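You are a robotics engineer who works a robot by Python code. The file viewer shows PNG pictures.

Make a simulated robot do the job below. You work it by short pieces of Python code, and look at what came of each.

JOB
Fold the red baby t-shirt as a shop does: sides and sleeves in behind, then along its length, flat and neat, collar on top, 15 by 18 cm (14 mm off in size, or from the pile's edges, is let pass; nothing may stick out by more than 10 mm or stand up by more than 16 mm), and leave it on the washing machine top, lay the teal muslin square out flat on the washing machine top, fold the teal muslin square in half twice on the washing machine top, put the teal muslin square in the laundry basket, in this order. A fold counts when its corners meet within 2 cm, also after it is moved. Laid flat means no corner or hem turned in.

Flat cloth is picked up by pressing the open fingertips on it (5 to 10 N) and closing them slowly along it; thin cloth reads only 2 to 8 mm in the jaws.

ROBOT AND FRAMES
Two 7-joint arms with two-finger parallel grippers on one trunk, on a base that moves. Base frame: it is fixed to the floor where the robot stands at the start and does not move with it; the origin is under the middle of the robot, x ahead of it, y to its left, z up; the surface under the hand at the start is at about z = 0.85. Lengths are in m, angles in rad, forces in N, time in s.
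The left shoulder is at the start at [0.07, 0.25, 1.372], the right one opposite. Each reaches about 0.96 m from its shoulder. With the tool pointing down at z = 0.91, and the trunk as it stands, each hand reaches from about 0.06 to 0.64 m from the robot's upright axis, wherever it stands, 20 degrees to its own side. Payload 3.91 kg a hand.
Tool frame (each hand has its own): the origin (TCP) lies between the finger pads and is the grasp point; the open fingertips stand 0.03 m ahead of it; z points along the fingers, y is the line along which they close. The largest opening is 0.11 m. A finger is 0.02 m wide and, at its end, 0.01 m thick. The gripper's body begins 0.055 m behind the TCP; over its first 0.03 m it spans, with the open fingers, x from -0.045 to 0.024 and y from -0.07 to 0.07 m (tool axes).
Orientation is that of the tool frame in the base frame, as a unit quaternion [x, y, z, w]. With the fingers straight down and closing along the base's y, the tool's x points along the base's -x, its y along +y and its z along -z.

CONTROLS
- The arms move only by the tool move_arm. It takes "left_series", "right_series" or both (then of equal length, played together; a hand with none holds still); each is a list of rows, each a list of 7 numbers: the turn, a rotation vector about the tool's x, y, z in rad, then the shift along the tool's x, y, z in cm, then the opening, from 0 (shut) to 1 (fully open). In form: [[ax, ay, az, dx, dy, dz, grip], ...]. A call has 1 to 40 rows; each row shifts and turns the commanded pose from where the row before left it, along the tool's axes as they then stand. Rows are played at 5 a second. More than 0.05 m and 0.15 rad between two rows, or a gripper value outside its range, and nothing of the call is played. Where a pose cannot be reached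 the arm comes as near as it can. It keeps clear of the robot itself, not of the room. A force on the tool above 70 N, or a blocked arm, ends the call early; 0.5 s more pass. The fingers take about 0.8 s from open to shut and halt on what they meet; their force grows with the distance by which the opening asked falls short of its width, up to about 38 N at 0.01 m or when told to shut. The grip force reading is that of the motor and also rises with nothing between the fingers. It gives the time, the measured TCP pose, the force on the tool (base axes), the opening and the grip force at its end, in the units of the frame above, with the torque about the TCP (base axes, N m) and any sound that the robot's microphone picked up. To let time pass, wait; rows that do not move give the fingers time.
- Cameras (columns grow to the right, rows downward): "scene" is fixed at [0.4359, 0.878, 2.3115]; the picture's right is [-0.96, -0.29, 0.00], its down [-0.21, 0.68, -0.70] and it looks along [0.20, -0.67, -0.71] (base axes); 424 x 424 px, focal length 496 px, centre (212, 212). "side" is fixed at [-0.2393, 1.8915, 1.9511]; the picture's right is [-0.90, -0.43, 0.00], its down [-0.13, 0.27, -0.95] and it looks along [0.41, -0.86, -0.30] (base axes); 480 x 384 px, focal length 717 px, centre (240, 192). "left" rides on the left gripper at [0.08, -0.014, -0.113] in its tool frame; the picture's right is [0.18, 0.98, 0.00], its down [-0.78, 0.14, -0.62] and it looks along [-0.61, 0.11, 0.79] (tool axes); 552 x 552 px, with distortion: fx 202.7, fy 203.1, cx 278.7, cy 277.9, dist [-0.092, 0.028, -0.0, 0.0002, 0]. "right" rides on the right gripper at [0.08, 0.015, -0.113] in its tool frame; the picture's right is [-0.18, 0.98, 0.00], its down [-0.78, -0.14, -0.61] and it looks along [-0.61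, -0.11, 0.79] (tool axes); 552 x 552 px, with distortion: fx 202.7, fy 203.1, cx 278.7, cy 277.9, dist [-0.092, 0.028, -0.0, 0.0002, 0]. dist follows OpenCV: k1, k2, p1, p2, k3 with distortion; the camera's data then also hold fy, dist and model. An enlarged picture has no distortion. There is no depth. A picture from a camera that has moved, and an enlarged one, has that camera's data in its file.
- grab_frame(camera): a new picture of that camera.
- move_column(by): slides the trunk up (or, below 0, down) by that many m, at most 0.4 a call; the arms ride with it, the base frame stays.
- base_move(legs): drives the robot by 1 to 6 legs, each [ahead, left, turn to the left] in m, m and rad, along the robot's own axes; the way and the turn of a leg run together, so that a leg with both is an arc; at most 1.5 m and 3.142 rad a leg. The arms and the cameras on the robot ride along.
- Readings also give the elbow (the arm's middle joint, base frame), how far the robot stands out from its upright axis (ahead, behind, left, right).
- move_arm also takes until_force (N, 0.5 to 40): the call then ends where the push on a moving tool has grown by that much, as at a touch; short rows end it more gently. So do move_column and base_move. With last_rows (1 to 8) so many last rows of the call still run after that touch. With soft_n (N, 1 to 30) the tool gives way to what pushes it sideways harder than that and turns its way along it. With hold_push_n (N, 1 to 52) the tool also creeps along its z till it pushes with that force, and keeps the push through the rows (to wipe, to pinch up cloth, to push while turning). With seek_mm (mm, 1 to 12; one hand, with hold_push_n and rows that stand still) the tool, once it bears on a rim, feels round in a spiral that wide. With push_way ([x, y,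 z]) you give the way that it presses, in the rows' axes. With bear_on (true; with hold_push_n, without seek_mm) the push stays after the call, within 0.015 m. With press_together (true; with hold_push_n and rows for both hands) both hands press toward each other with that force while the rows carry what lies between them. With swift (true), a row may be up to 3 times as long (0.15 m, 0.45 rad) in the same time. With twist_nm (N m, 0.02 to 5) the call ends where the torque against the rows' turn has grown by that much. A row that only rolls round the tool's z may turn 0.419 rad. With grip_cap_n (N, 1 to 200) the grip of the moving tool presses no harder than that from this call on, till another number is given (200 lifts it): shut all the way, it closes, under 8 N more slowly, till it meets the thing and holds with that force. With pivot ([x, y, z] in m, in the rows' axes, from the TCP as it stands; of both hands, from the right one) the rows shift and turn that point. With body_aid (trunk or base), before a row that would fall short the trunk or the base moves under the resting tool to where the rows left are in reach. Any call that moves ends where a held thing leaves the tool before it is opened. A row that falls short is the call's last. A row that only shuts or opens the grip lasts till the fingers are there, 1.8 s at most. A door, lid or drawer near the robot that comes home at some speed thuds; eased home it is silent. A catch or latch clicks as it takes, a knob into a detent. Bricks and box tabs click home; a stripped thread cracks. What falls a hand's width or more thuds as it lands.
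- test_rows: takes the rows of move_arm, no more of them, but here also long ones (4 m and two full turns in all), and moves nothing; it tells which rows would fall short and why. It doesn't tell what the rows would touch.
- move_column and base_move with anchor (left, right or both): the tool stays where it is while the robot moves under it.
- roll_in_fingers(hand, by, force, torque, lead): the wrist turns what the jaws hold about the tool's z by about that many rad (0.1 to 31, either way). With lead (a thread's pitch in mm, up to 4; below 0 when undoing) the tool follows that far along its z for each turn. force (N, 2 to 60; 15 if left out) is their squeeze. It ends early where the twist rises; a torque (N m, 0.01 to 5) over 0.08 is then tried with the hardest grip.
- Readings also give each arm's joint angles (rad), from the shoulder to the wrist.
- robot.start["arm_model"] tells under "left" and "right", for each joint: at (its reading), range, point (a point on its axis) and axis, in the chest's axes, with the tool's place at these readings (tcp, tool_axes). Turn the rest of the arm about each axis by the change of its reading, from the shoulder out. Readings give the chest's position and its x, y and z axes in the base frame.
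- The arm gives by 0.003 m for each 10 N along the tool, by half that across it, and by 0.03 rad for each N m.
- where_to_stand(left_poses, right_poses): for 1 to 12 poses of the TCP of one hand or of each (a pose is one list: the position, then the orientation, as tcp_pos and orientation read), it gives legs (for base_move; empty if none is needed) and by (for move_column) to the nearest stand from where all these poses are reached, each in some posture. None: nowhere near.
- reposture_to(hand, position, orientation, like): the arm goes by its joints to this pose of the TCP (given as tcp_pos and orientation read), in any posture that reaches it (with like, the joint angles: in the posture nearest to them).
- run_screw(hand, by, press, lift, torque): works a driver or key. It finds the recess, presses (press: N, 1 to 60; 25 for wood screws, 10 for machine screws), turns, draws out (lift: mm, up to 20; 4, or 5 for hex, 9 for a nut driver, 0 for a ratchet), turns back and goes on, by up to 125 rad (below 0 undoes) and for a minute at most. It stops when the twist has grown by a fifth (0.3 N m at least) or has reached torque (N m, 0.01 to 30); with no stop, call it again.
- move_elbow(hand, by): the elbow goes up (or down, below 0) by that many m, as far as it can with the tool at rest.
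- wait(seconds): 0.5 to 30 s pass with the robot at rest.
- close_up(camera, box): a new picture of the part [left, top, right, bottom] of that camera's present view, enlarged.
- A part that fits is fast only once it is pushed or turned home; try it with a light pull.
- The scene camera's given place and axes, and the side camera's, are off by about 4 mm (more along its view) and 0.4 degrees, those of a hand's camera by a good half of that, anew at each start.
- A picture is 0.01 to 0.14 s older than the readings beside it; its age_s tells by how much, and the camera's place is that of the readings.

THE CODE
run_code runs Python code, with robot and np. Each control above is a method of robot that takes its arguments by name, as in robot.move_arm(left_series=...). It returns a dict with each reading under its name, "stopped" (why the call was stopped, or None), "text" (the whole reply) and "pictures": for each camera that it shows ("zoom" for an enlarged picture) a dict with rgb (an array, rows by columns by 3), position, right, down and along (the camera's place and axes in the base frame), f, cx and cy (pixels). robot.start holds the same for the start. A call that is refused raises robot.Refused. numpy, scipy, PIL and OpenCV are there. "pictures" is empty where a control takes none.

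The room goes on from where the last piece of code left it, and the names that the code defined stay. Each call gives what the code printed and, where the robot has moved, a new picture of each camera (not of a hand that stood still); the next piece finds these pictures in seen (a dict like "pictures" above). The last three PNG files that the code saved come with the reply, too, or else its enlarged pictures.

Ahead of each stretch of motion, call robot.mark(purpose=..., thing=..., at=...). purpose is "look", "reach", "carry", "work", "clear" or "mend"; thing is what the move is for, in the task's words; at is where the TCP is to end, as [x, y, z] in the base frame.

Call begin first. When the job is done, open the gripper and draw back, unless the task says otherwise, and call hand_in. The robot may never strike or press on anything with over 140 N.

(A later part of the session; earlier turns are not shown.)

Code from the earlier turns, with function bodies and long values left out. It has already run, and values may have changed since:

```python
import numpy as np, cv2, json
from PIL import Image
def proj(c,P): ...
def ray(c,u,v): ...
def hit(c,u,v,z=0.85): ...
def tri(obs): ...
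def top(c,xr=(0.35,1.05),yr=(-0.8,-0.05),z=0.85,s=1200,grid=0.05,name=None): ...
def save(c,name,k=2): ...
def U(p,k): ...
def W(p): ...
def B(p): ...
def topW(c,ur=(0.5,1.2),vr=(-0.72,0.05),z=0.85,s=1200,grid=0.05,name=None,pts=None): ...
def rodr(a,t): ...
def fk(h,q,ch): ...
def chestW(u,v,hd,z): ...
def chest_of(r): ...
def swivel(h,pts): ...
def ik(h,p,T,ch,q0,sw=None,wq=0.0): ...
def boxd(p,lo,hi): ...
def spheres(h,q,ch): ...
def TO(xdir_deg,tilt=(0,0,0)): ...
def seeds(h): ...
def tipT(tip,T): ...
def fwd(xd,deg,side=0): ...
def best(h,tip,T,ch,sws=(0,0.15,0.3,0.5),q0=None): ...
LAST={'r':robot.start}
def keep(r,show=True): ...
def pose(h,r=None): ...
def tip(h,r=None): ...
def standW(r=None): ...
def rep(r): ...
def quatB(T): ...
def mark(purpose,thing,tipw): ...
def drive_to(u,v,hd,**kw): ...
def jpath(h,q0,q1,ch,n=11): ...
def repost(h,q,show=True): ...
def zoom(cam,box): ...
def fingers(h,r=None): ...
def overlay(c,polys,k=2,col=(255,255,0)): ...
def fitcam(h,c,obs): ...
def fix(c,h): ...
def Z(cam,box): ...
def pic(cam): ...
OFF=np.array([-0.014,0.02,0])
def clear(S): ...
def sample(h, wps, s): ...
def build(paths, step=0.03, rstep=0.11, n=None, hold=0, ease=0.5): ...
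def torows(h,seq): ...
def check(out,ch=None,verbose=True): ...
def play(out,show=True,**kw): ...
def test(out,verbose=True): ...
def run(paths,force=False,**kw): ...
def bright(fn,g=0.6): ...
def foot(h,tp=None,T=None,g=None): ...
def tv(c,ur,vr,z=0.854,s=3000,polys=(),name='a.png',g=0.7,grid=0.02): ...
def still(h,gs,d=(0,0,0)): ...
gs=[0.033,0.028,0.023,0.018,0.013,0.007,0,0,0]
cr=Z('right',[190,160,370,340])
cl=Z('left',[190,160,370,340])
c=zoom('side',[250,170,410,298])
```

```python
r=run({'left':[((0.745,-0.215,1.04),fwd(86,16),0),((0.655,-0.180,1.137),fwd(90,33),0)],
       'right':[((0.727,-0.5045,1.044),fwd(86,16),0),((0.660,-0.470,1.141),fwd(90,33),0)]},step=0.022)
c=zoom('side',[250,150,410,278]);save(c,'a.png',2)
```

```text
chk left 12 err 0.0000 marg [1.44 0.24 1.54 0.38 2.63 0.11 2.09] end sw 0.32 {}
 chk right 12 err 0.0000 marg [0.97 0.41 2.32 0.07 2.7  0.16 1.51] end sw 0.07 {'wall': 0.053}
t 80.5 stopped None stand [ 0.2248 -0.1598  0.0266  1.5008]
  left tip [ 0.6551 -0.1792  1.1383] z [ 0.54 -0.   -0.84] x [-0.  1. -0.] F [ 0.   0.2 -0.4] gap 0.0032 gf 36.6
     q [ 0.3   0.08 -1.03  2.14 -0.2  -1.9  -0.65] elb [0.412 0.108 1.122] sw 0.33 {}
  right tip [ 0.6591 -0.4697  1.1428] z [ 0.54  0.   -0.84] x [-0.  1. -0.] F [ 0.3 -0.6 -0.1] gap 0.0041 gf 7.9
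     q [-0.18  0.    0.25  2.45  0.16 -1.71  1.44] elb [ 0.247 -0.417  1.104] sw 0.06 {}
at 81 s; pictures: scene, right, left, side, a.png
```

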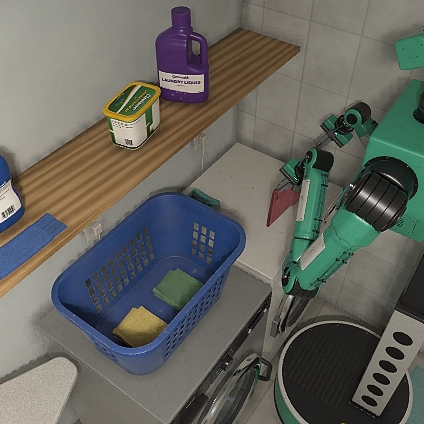

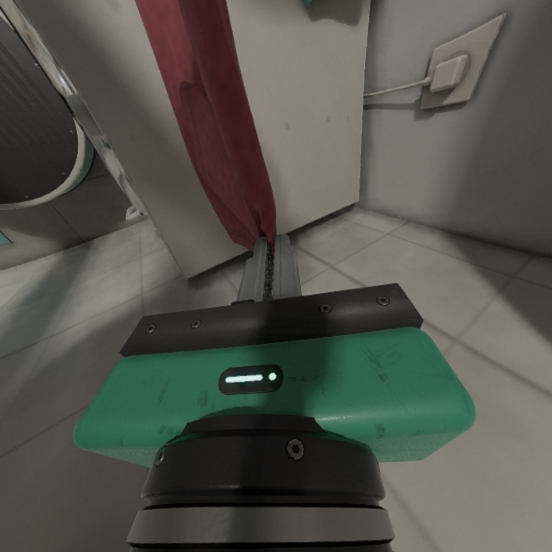

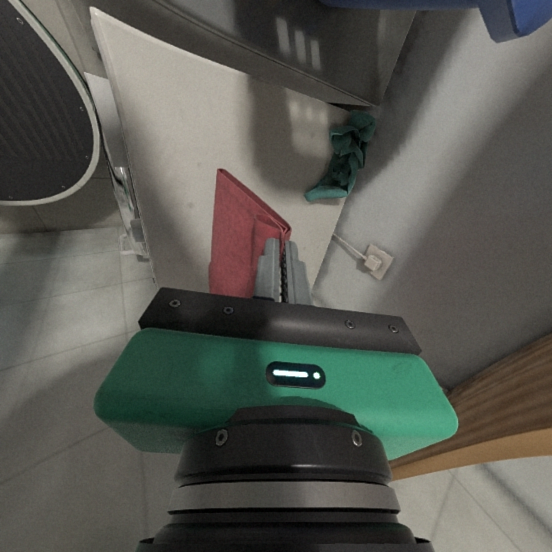

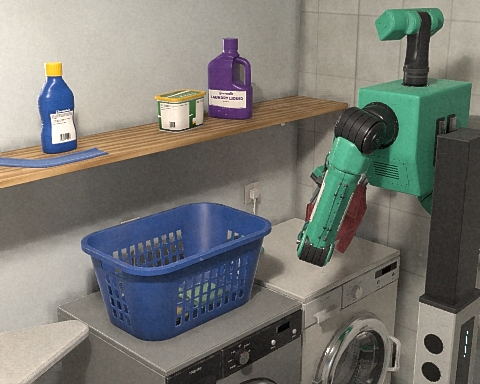

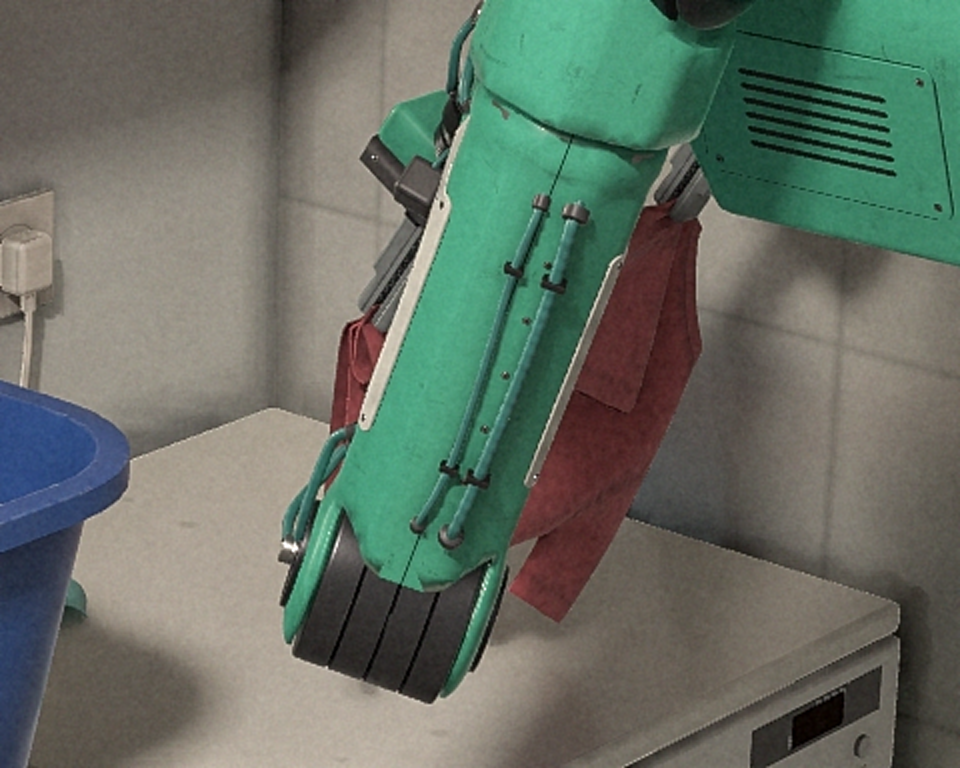

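```python
def at_u(c,px,u,off=OFF):
    d=W(ray(c,*px));p=W(c['position'])+off;return p+d*(u-p[0])/d[0]
print([at_u(c,U((558,622),2),u) for u in (0.65,0.66,0.67,0.68)])
keep(drive_to(0.145,-0.185,0.0266))
c=zoom('side',[290,170,450,298]);save(c,'a.png',2)
c2=zoom('scene',[250,140,370,260]);save(c2,'b.png',2)
```

```text
[array([ 0.65  , -0.3523,  0.8948]), array([ 0.66  , -0.3661,  0.8878]), array([ 0.67  , -0.38  ,  0.8808]), array([ 0.68  , -0.3938,  0.8738])]
t 82.7 stopped None stand [ 0.1429 -0.1867  0.0366  1.5008]
  left tip [ 0.5744 -0.2038  1.1382] z [ 0.54 -0.   -0.84] x [-0.    1.   -0.01] F [-0.1  0.2  0. ] gap 0.0032 gf 36.7
     q [ 0.3   0.08 -1.02  2.14 -0.2  -1.9  -0.65] elb [0.331 0.083 1.122] sw 0.33 {}
  right tip [ 0.5791 -0.4945  1.142 ] z [ 0.54  0.   -0.84] x [-0.  1. -0.] F [ 0.3 -0.5 -0.6] gap 0.0041 gf 8.0
     q [-0.18  0.    0.25  2.45  0.16 -1.7   1.44] elb [ 0.167 -0.443  1.104] sw 0.06 {'wall': 0.076}
at 84 s; pictures: scene, right, left, side, a.png, b.png
```

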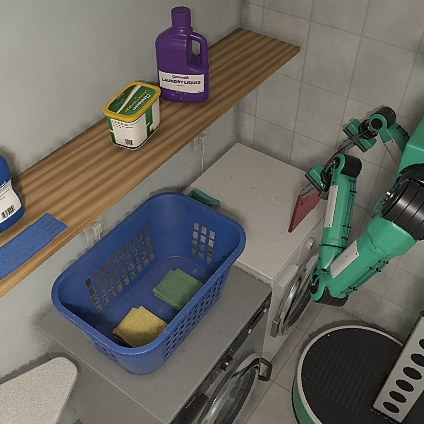

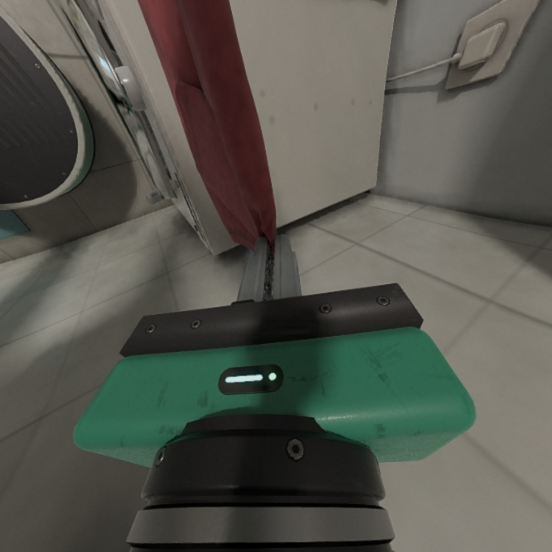

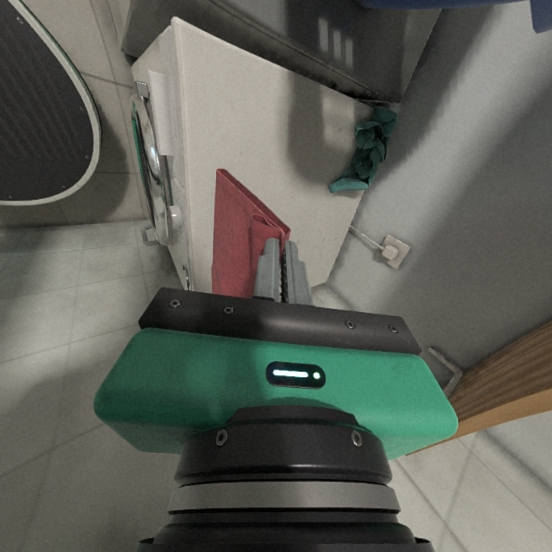

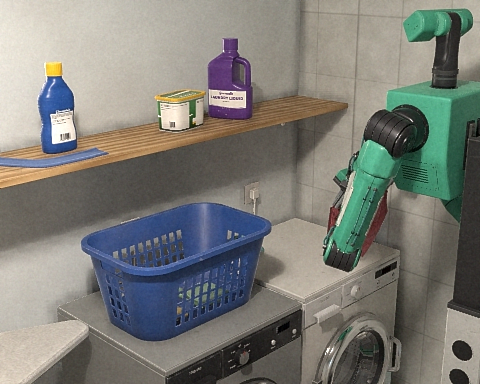

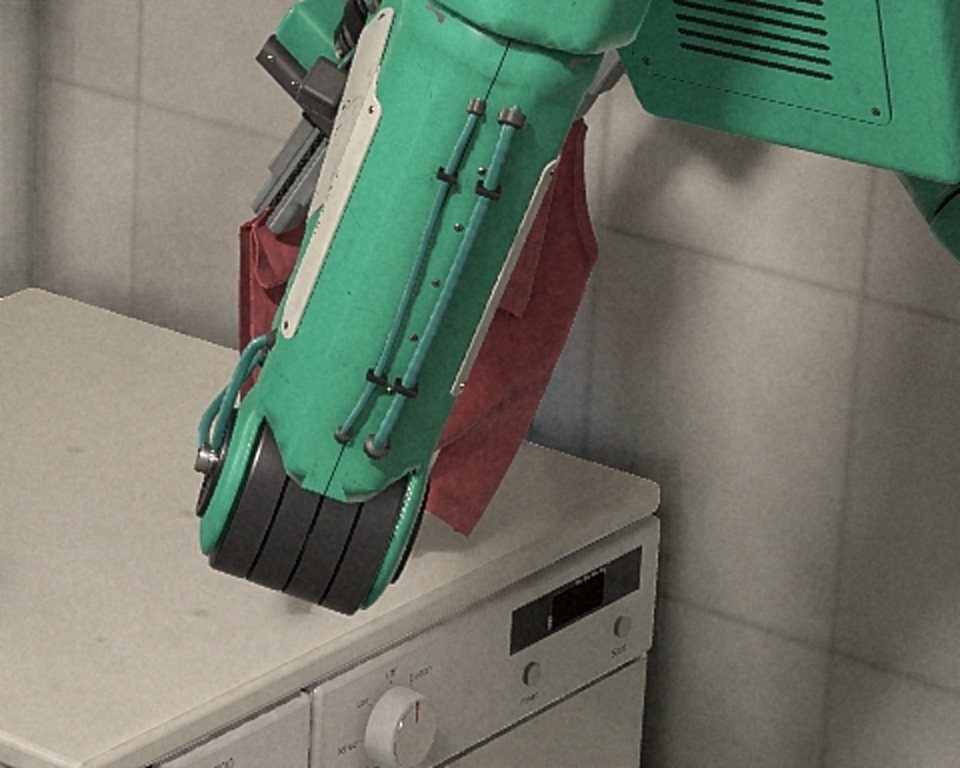

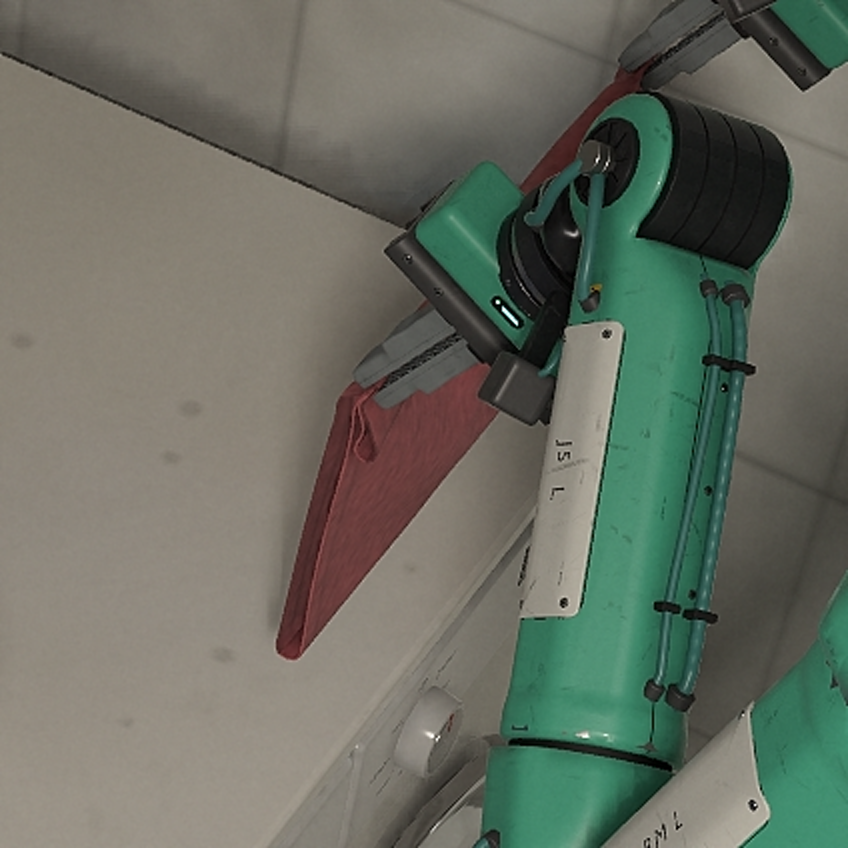

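```python
mark('work','red baby t-shirt',(0.885,-0.495,0.865))
def both(pts,dv=0.2907,v0=-0.2038,xd=90):
    return {'left':[((u-0.002,v0,z-0.002),fwd(xd,tl),0) for u,z,tl in pts],'right':[((u+0.002,v0-dv,z+0.002),fwd(xd,tl),0) for u,z,tl in pts]}
r=run(both([(0.587,1.113,31),(0.625,1.085,28),(0.70,1.012,20),(0.748,0.958,12)]),step=0.018)
c=zoom('side',[280,190,440,318]);save(c,'a.png',2)
c2=zoom('scene',[220,140,350,270]);save(c2,'b.png',2)
```

```text
chk left 17 err 0.0000 marg [1.44 0.34 1.55 0.4  2.67 0.13 2.15] end sw 0.38 {}
 chk right 17 err 0.0000 marg [0.97 0.4  2.32 0.1  2.71 0.32 1.54] end sw 0.01 {}
t 88.2 stopped None stand [ 0.1432 -0.1865  0.0366  1.5013]
  left tip [ 0.7461 -0.2035  0.9558] z [ 0.21 -0.   -0.98] x [ 0.  1. -0.] F [0.  0.2 0.2] gap 0.0032 gf 37.0
     q [ 0.52 -0.04 -0.79  1.25  0.19 -1.49 -0.84] elb [0.415 0.041 1.162] sw 0.39 {}
  right tip [ 0.75   -0.4946  0.9604] z [ 0.21  0.   -0.98] x [-0.  1. -0.] F [ 0.4  0.4 -0.3] gap 0.0041 gf 8.0
     q [ 0.24  0.04  0.15  1.54  0.03 -1.57  1.45] elb [ 0.336 -0.45   1.118] sw 0.01 {'wall': 0.075}
at 88 s; pictures: scene, right, left, side, a.png, b.png
```

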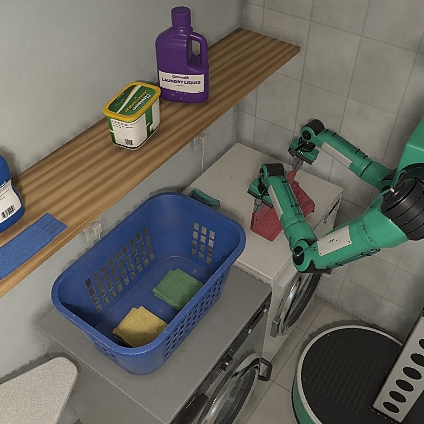

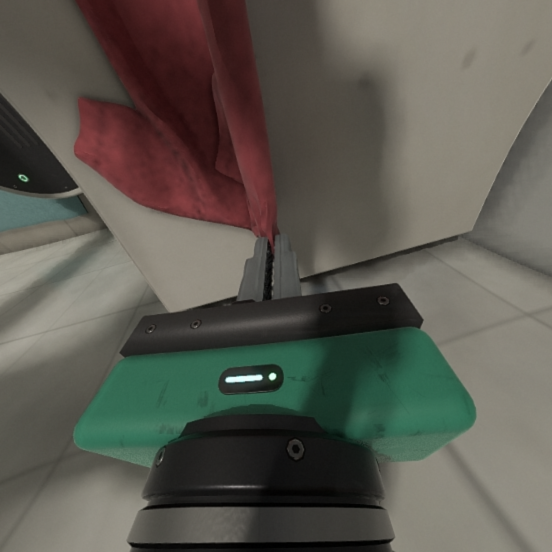

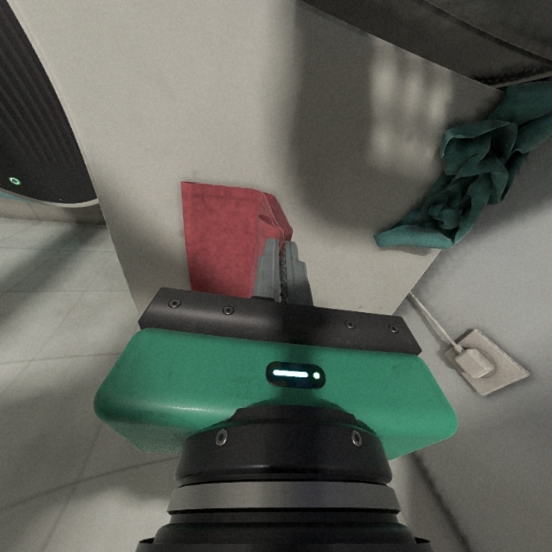

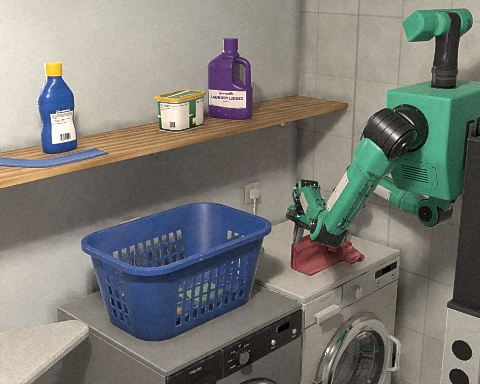

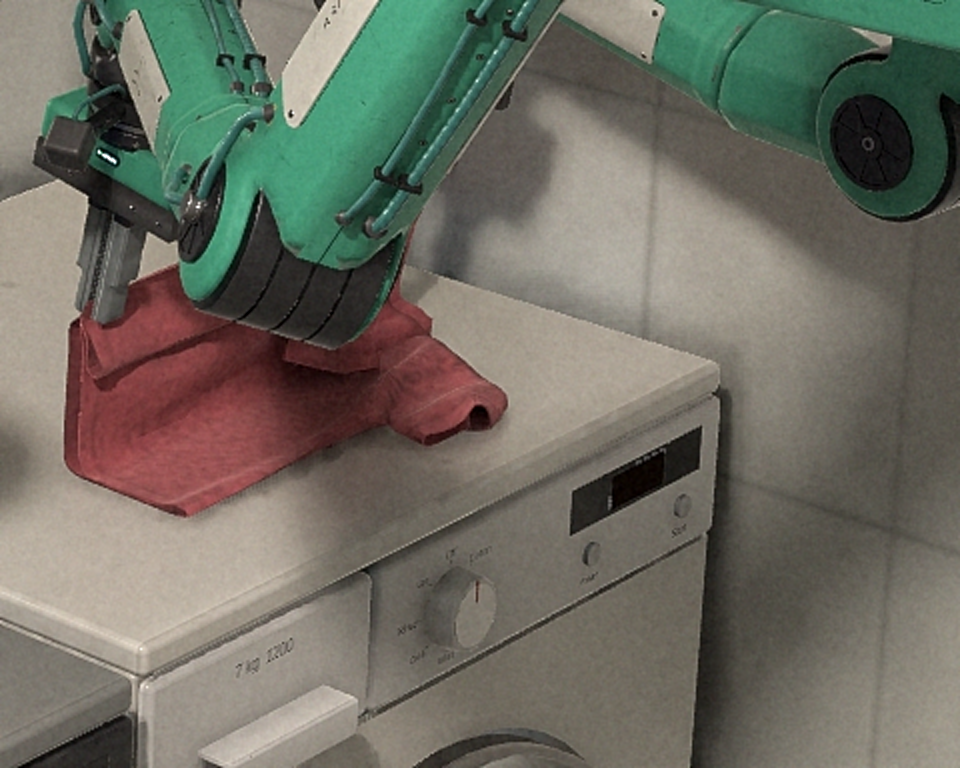

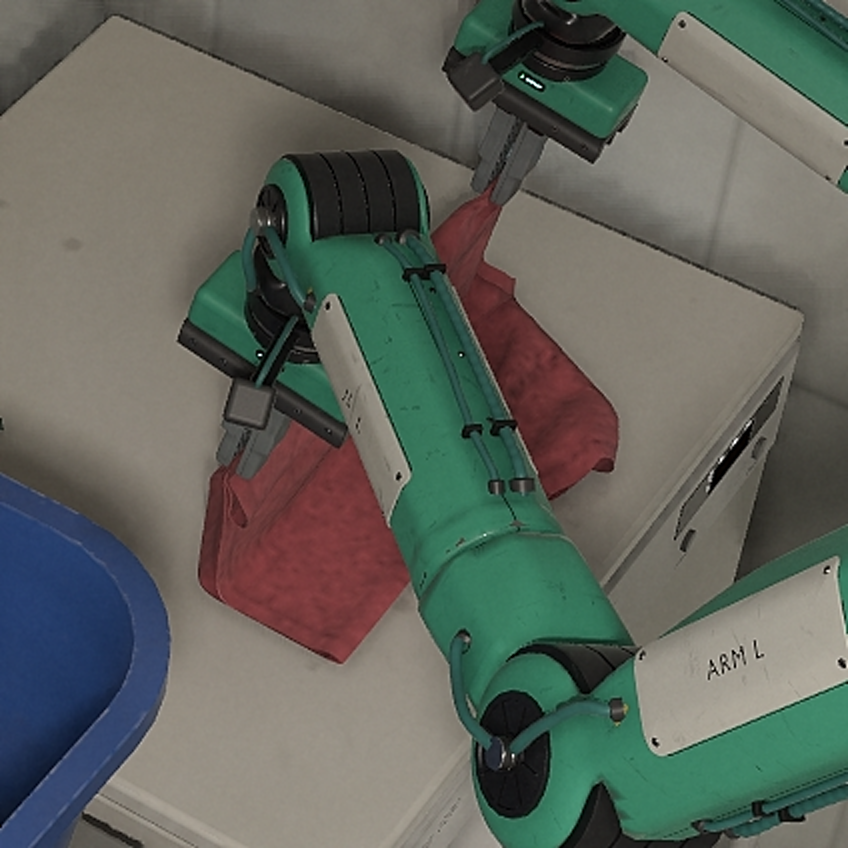

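```python
keep(drive_to(0.21,-0.185,0.03))
keep(robot.move_column(by=-0.045))
c=zoom('side',[280,190,440,318]);save(c,'a.png',2)
c2=zoom('scene',[220,140,350,270]);save(c2,'b.png',2)
```

```text
t 90.1 stopped None stand [ 0.2092 -0.1857  0.0256  1.5011]
  left tip [ 0.812  -0.2074  0.9566] z [ 0.21 -0.01 -0.98] x [ 0.01  1.   -0.  ] F [0.2 0.1 0.6] gap 0.0032 gf 36.8
     q [ 0.52 -0.04 -0.79  1.25  0.19 -1.49 -0.84] elb [0.484 0.04  1.162] sw 0.39 {'basket': 0.071}
  right tip [ 0.8139 -0.4979  0.9606] z [ 0.21 -0.   -0.98] x [0. 1. 0.] F [0.2 0.3 0.1] gap 0.0041 gf 8.1
     q [ 0.24  0.04  0.15  1.54  0.03 -1.57  1.45] elb [ 0.4   -0.45   1.118] sw 0.01 {'wall': 0.073}
t 91.4 stopped None stand [ 0.2089 -0.1857  0.0256  1.4558]
  left tip [ 0.812  -0.2074  0.9116] z [ 0.21 -0.01 -0.98] x [ 0.01  1.   -0.  ] F [ 0.1 -0.2  0.4] gap 0.0032 gf 36.6
     q [ 0.52 -0.04 -0.79  1.25  0.19 -1.49 -0.84] elb [0.484 0.039 1.117] sw 0.39 {'basket': 0.064}
  right tip [ 0.8138 -0.4977  0.9162] z [ 0.21 -0.   -0.98] x [0. 1. 0.] F [0.3 0.3 0.1] gap 0.0041 gf 7.6
     q [ 0.24  0.04  0.14  1.54  0.03 -1.57  1.45] elb [ 0.401 -0.451  1.073] sw 0.01 {'wall': 0.073}
at 92 s; pictures: scene, right, left, side, a.png, b.png
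```

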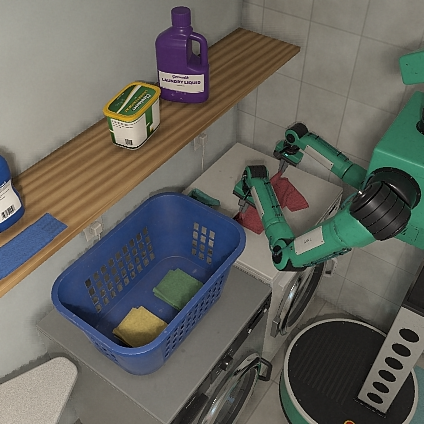

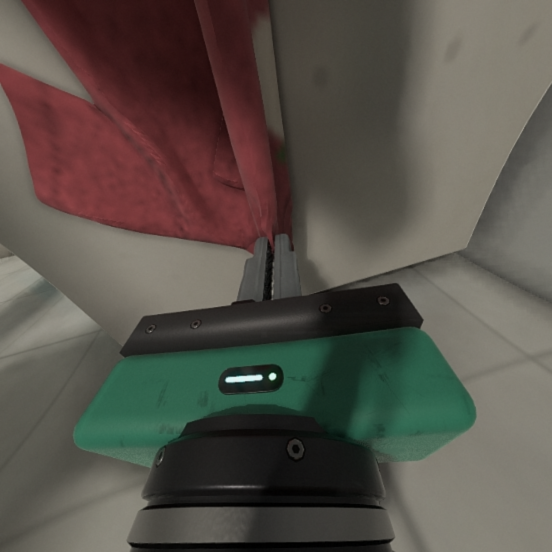

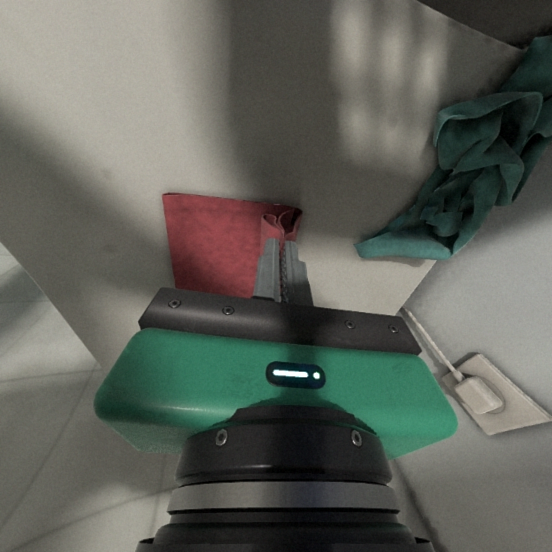

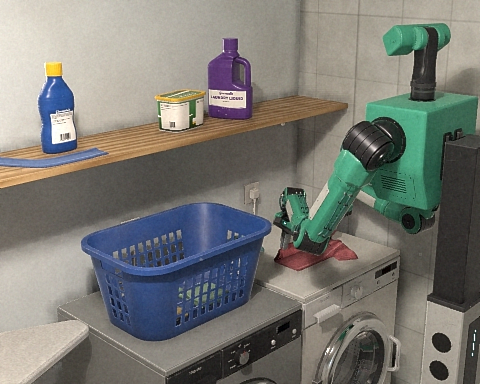

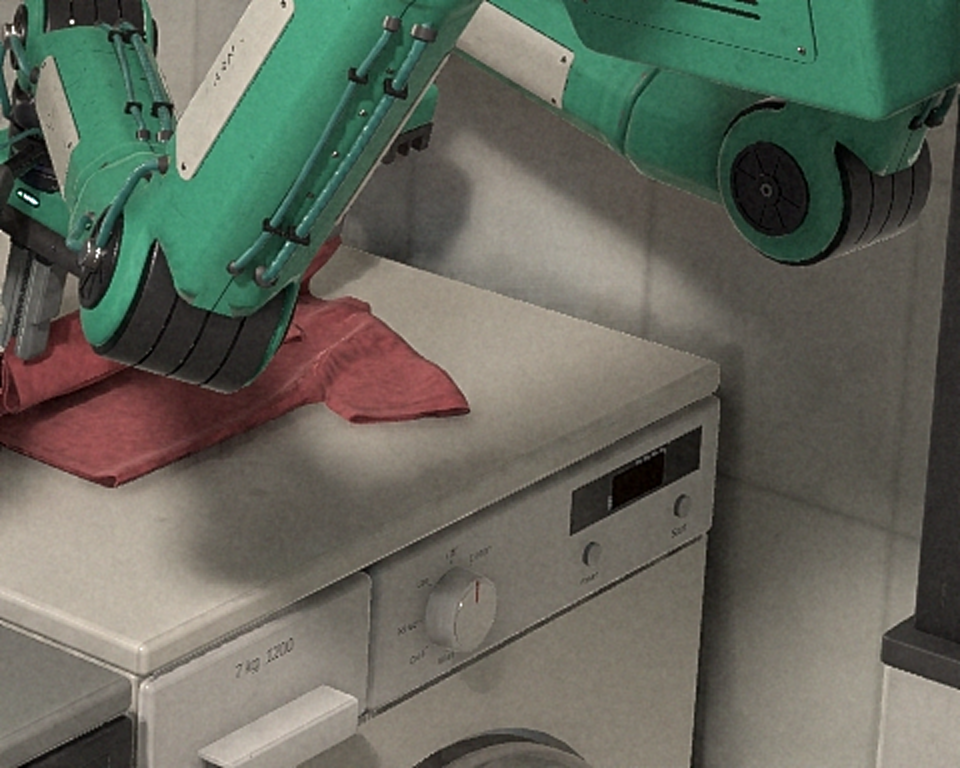

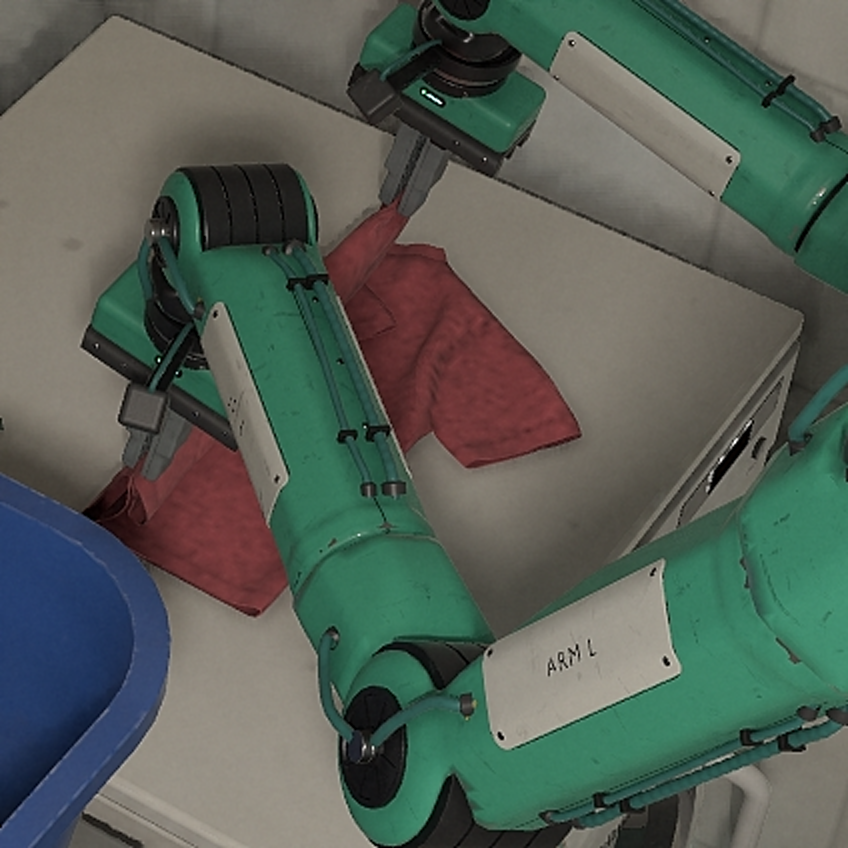

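```python
def fs(c):
    c2=dict(c);c2['position']=c['position']+B(OFF);return c2
tv(fs(c2),(0.55,1.05),(-0.6,-0.1),z=0.852,s=1600,name='a.png',grid=0.05)
cl=pic('left');tv(cl,(0.6,1.15),(-0.35,0.0),z=0.848,s=1600,name='b.png',grid=0.05)
cr=pic('right');tv(cr,(0.55,1.05),(-0.62,-0.3),z=0.854,s=1600,name='c.png',grid=0.05);
```

```text
at 92 s; pictures: a.png, b.png, c.png
```

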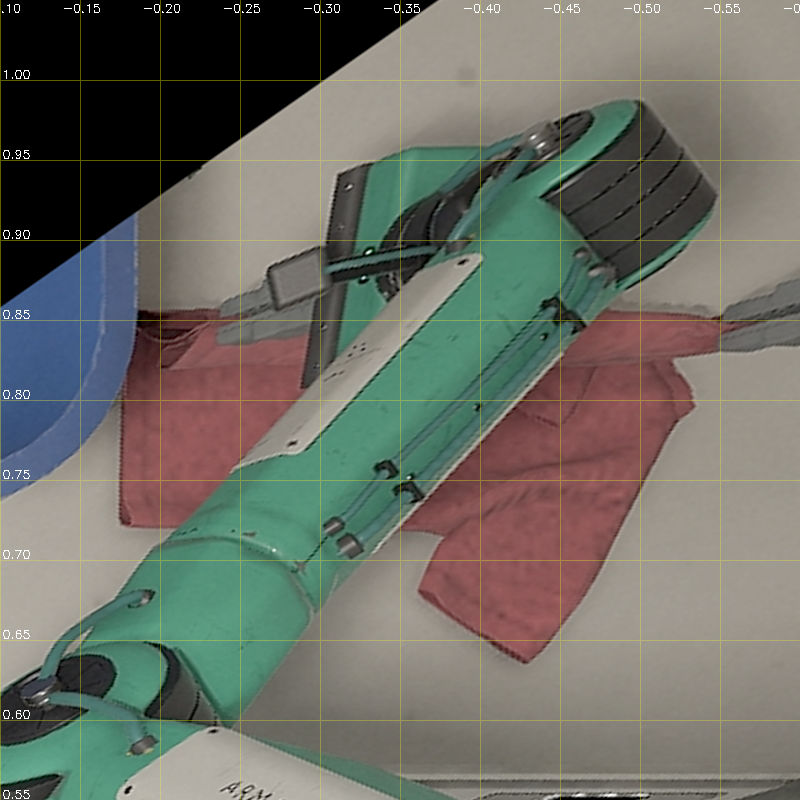

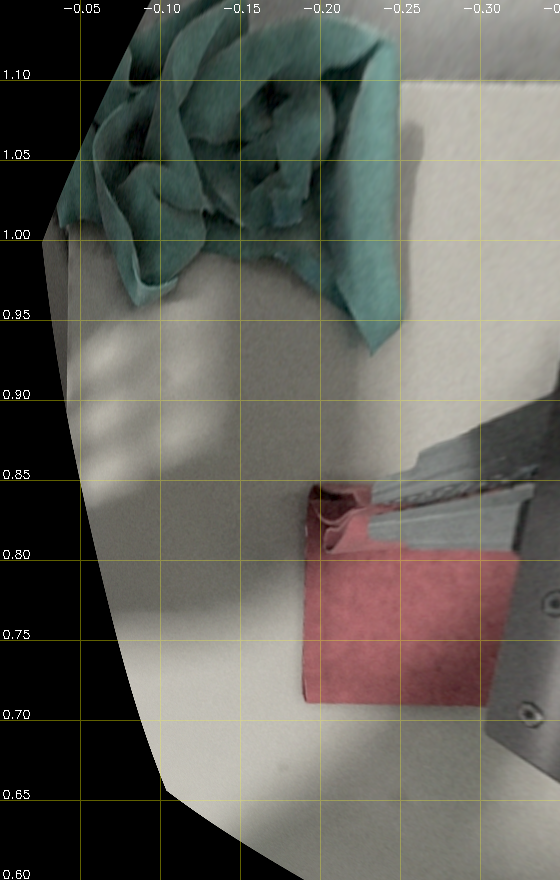

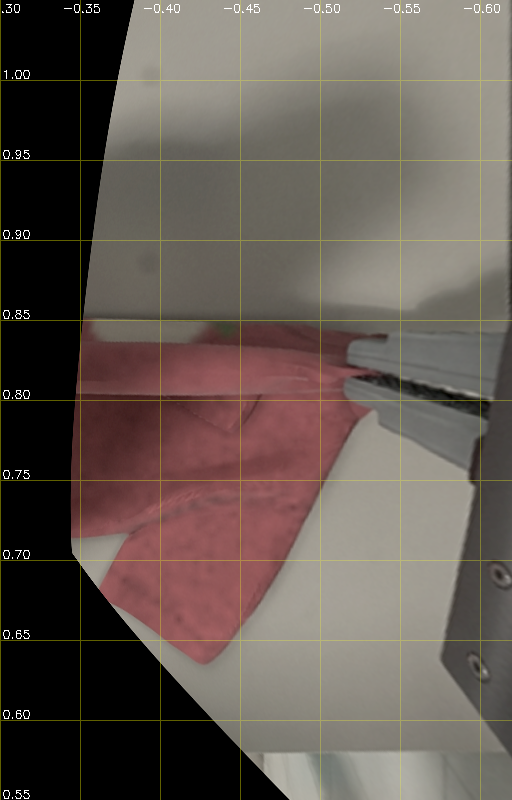

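```python
ch=chest_of(LAST['r'])
for dz in (-0.12,-0.16,-0.2):
    ch2=(ch[0]+[0,0,dz],ch[1]);print(dz)
    o=build(both([(0.812,0.914,12),(0.87,0.895,3),(0.91,0.868,-8)],v0=-0.20),step=0.018);check(o,ch2)
```

```text
-0.12
 chk left 8 err 0.0000 marg [1.75 0.13 1.82 0.41 2.43 0.22 1.9 ] end sw 0.39 {'basket': 0.018}
 chk right 8 err 0.0000 marg [1.5  0.45 2.43 0.78 2.84 0.11 1.52] end sw -0.00 {}
-0.16
 chk left 8 err 0.0000 marg [1.79 0.16 1.84 0.56 2.43 0.13 1.93] end sw 0.38 {'basket': 0.015, 'top': 0.061}
 chk right 8 err 0.0000 marg [1.55 0.46 2.43 0.73 2.84 0.01 1.52] end sw -0.00 {'top': 0.048}
-0.2
 chk left 8 err 0.0000 marg [1.83 0.18 1.86 0.66 2.42 0.05 1.96] end sw 0.38 {'basket': 0.016, 'top': 0.03}
 chk right 8 err 0.0001 marg [1.61 0.7  2.25 0.69 2.37 0.01 1.13] end sw 0.45 {'wall': -0.034, 'top': 0.04}
at 92 s; pictures: none, as the robot has not moved
```

```python
keep(drive_to(0.208,-0.225,0.0256,anchor='both'))
keep(robot.move_column(by=-0.11,anchor='both'))
o=build(both([(0.87,0.895,3),(0.91,0.868,-8)],v0=-0.205),step=0.018);check(o);test(o)
```

```text
t 93.2 stopped None stand [ 0.2101 -0.2248  0.0236  1.4558]
  left tip [ 0.8124 -0.2047  0.911 ] z [ 0.21 -0.01 -0.98] x [ 0.01  1.   -0.01] F [-0.5 -0.2  0. ] gap 0.0032 gf 36.6
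     q [ 0.5   0.03 -0.77  1.31  0.22 -1.5  -0.88] elb [0.476 0.031 1.112] sw 0.42 {'basket': 0.071}
  right tip [ 0.8141 -0.4953  0.9156] z [ 0.21 -0.   -0.98] x [0. 1. 0.] F [ 0.1 -0.4  0. ] gap 0.0041 gf 7.7
     q [ 0.24 -0.01  0.1   1.55 -0.02 -1.57  1.5 ] elb [ 0.4   -0.467  1.073] sw -0.04 {'wall': 0.075}
t 95.6 stopped None stand [ 0.2101 -0.2248  0.0236  1.3456]
  left tip [ 0.8123 -0.2047  0.9121] z [ 0.21 -0.01 -0.98] x [ 0.01  1.   -0.  ] F [ 0.2 -0.3  0.6] gap 0.0032 gf 36.5
     q [ 0.57  0.03 -0.72  1.53  0.27 -1.76 -0.86] elb [0.5   0.034 1.017] sw 0.42 {'basket': 0.069}
  right tip [ 0.8141 -0.4958  0.916 ] z [ 0.21 -0.   -0.98] x [0. 1. 0.] F [-0.3  0.1 -0.2] gap 0.0041 gf 7.8
     q [ 0.32 -0.01  0.1   1.75 -0.03 -1.86  1.49] elb [ 0.43  -0.466  0.973] sw -0.04 {'wall': 0.075}
 chk left 8 err 0.0000 marg [1.75 0.2  1.85 0.5  2.41 0.25 1.88] end sw 0.41 {'basket': 0.031}
 chk right 8 err 0.0000 marg [1.51 0.4  2.47 0.83 2.82 0.14 1.49] end sw -0.04 {}
  test: every row is in reach
at 96 s; pictures: scene, side
```

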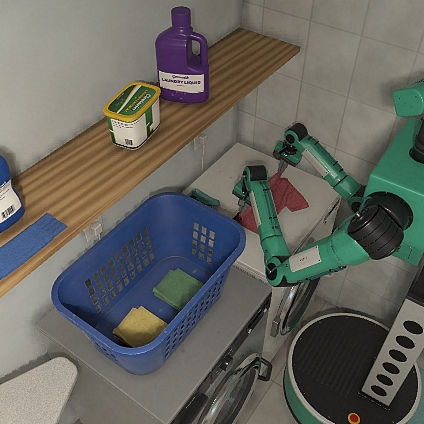

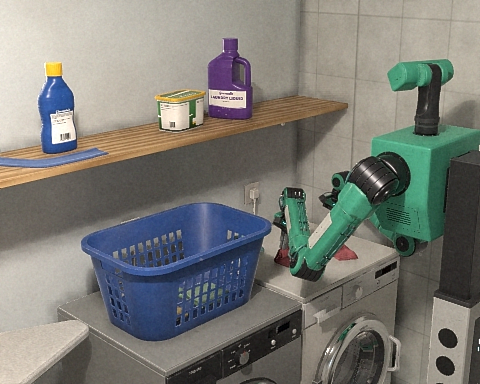

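```python
r=run(both([(0.85,0.897,5),(0.885,0.880,-4),(0.908,0.866,-11)],v0=-0.205),step=0.015)
cl=pic('left');tv(cl,(0.66,1.05),(-0.35,-0.1),z=0.848,s=2200,name='a.png',grid=0.05)
cr=Z('right',[0,0,420,420]);save(cr,'b.png',1.6);bright('b.png',0.7)
c2=zoom('scene',[205,140,335,270]);save(c2,'c.png',2)
```

```text
chk left 9 err 0.0000 marg [1.74 0.17 1.85 0.36 2.39 0.25 1.84] end sw 0.41 {'basket': 0.031}
 chk right 9 err 0.0000 marg [1.51 0.4  2.47 0.82 2.81 0.13 1.49] end sw -0.04 {}
t 98.6 stopped None stand [ 0.2101 -0.2248  0.0236  1.3456]
  left tip [ 0.9064 -0.206   0.8627] z [-0.19 -0.   -0.98] x [ 0.  1. -0.] F [ 0.2 -0.2  0.4] gap 0.0032 gf 36.8
     q [ 1.   -0.21 -0.6   0.47  0.48 -1.61 -1.15] elb [ 0.609 -0.059  1.149] sw 0.42 {'basket': 0.04, 'top': 0.075}
  right tip [ 0.9108 -0.4961  0.8674] z [-0.19  0.   -0.98] x [-0.  1.  0.] F [-0.2  0.7  0.1] gap 0.0041 gf 7.5
     q [ 0.77  0.02  0.09  0.89 -0.06 -1.85  1.51] elb [ 0.578 -0.475  1.074] sw -0.05 {'wall': 0.075}
at 99 s; pictures: scene, right, left, side, a.png, b.png, c.png
```

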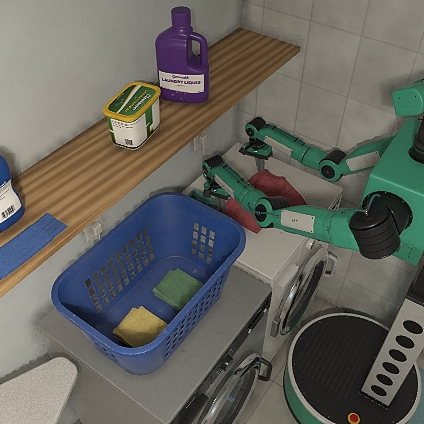

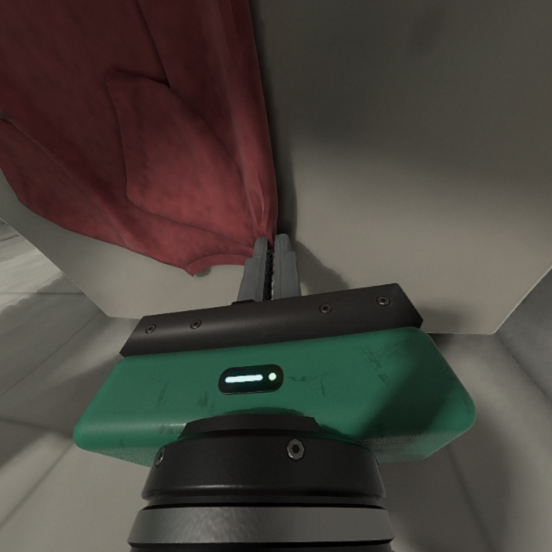

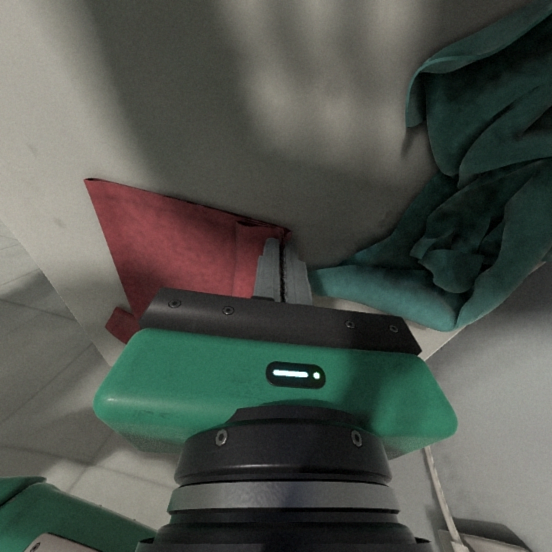

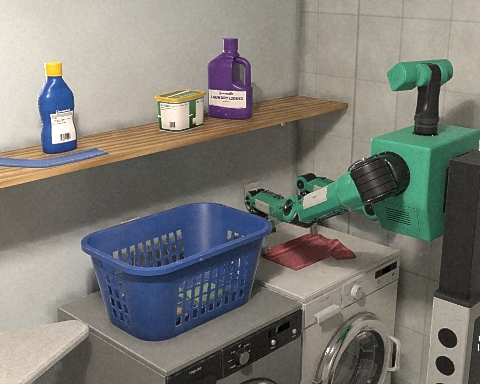

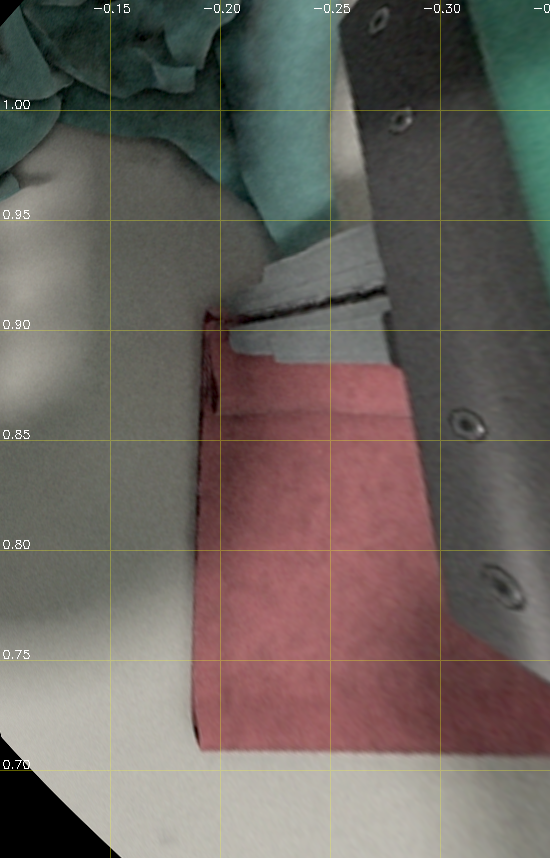

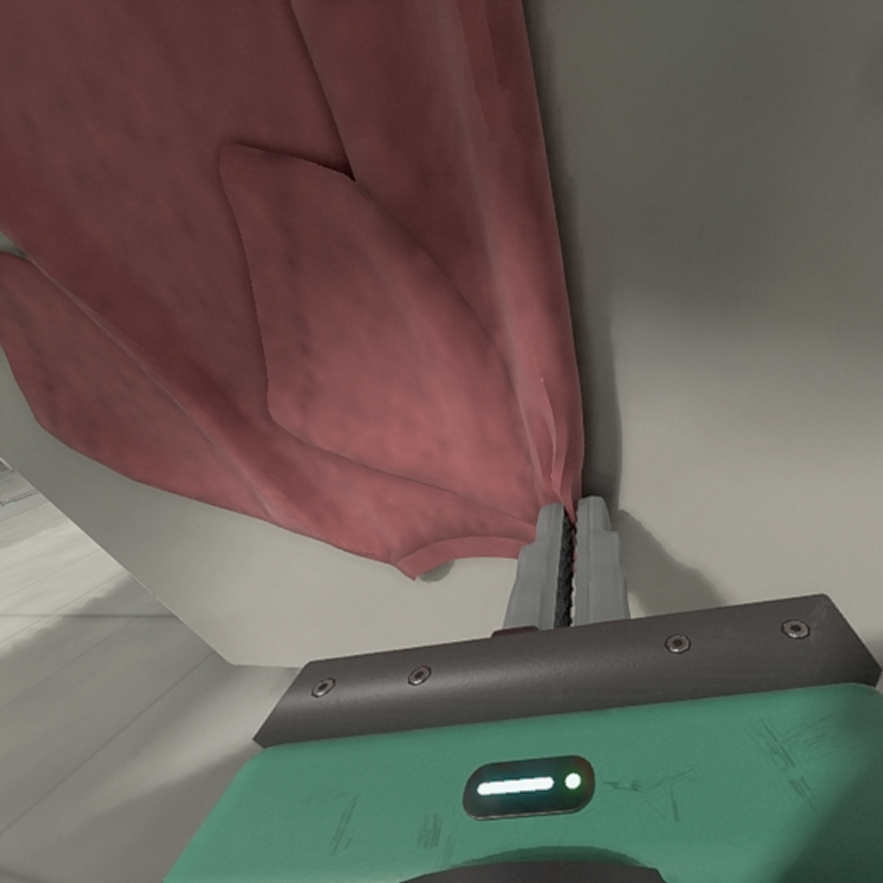

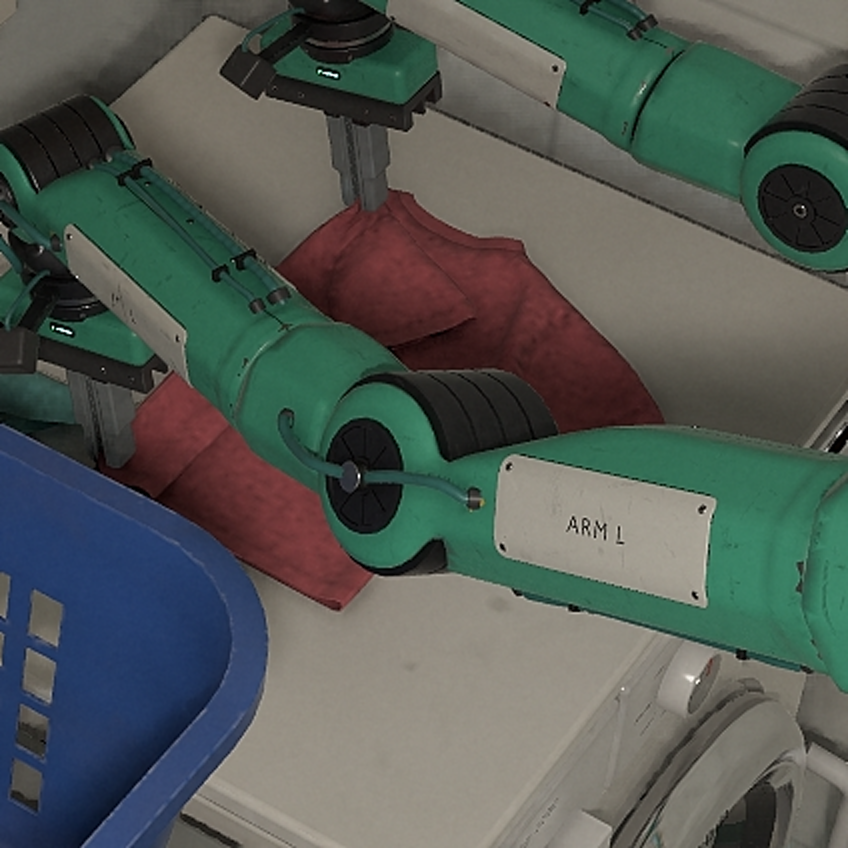

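```python
def wp2(L,R): return {'left':L,'right':R}
pl,pr=tip('left'),tip('right')
mark('clear','red baby t-shirt',(0.90,-0.48,0.95))
r=run(wp2([(pl+[0.007,0,-0.001],fwd(90,-10),0),(pl+[0.016,0,0.002],fwd(90,-6),0.03),(pl+[0.016,0,0.04],fwd(90,-2),0.034),(pl+[-0.04,0.005,0.085],fwd(90,6),0.034)],
          [(pr+[0.008,0,-0.001],fwd(90,-11),0),(pr+[0.019,0,0.002],fwd(90,-9),0.03),(pr+[0.019,0,0.04],fwd(90,-2),0.034),(pr+[-0.05,0.02,0.09],fwd(90,14),0.034)]),step=0.012)
cl=pic('left');tv(cl,(0.6,1.0),(-0.40,-0.15),z=0.848,s=2200,name='a.png',grid=0.05)
cr=pic('right');tv(cr,(0.6,1.0),(-0.6,-0.3),z=0.857,s=2200,name='b.png',grid=0.05)
c2=zoom('side',[260,200,380,296]);save(c2,'c.png',2)
```

```text
chk left 15 err 0.0000 marg [1.9  0.16 1.9  0.33 2.39 0.19 1.83] end sw 0.43 {'basket': 0.017}
 chk right 15 err 0.0000 marg [1.61 0.37 2.47 0.75 2.8  0.13 1.49] end sw -0.06 {}
t 102.7 stopped None stand [ 0.2101 -0.2248  0.0236  1.3452]
  left tip [ 0.866  -0.2014  0.9484] z [ 0.1   0.   -0.99] x [-0.01  1.    0.  ] F [-0.2 -0.2  0.5] gap 0.0333 gf 0.0
     q [ 0.74 -0.03 -0.66  1.3   0.37 -1.83 -0.92] elb [0.555 0.011 1.063] sw 0.43 {'basket': 0.031}
  right tip [ 0.8608 -0.4759  0.9577] z [ 0.24 -0.   -0.97] x [ 0.01  1.   -0.  ] F [-0.  -0.2 -0.1] gap 0.0339 gf 0.0
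     q [ 0.46 -0.03  0.07  1.67 -0.05 -1.88  1.52] elb [ 0.479 -0.457  0.996] sw -0.06 {'wall': 0.079}
at 103 s; pictures: scene, right, left, side, a.png, b.png, c.png
```

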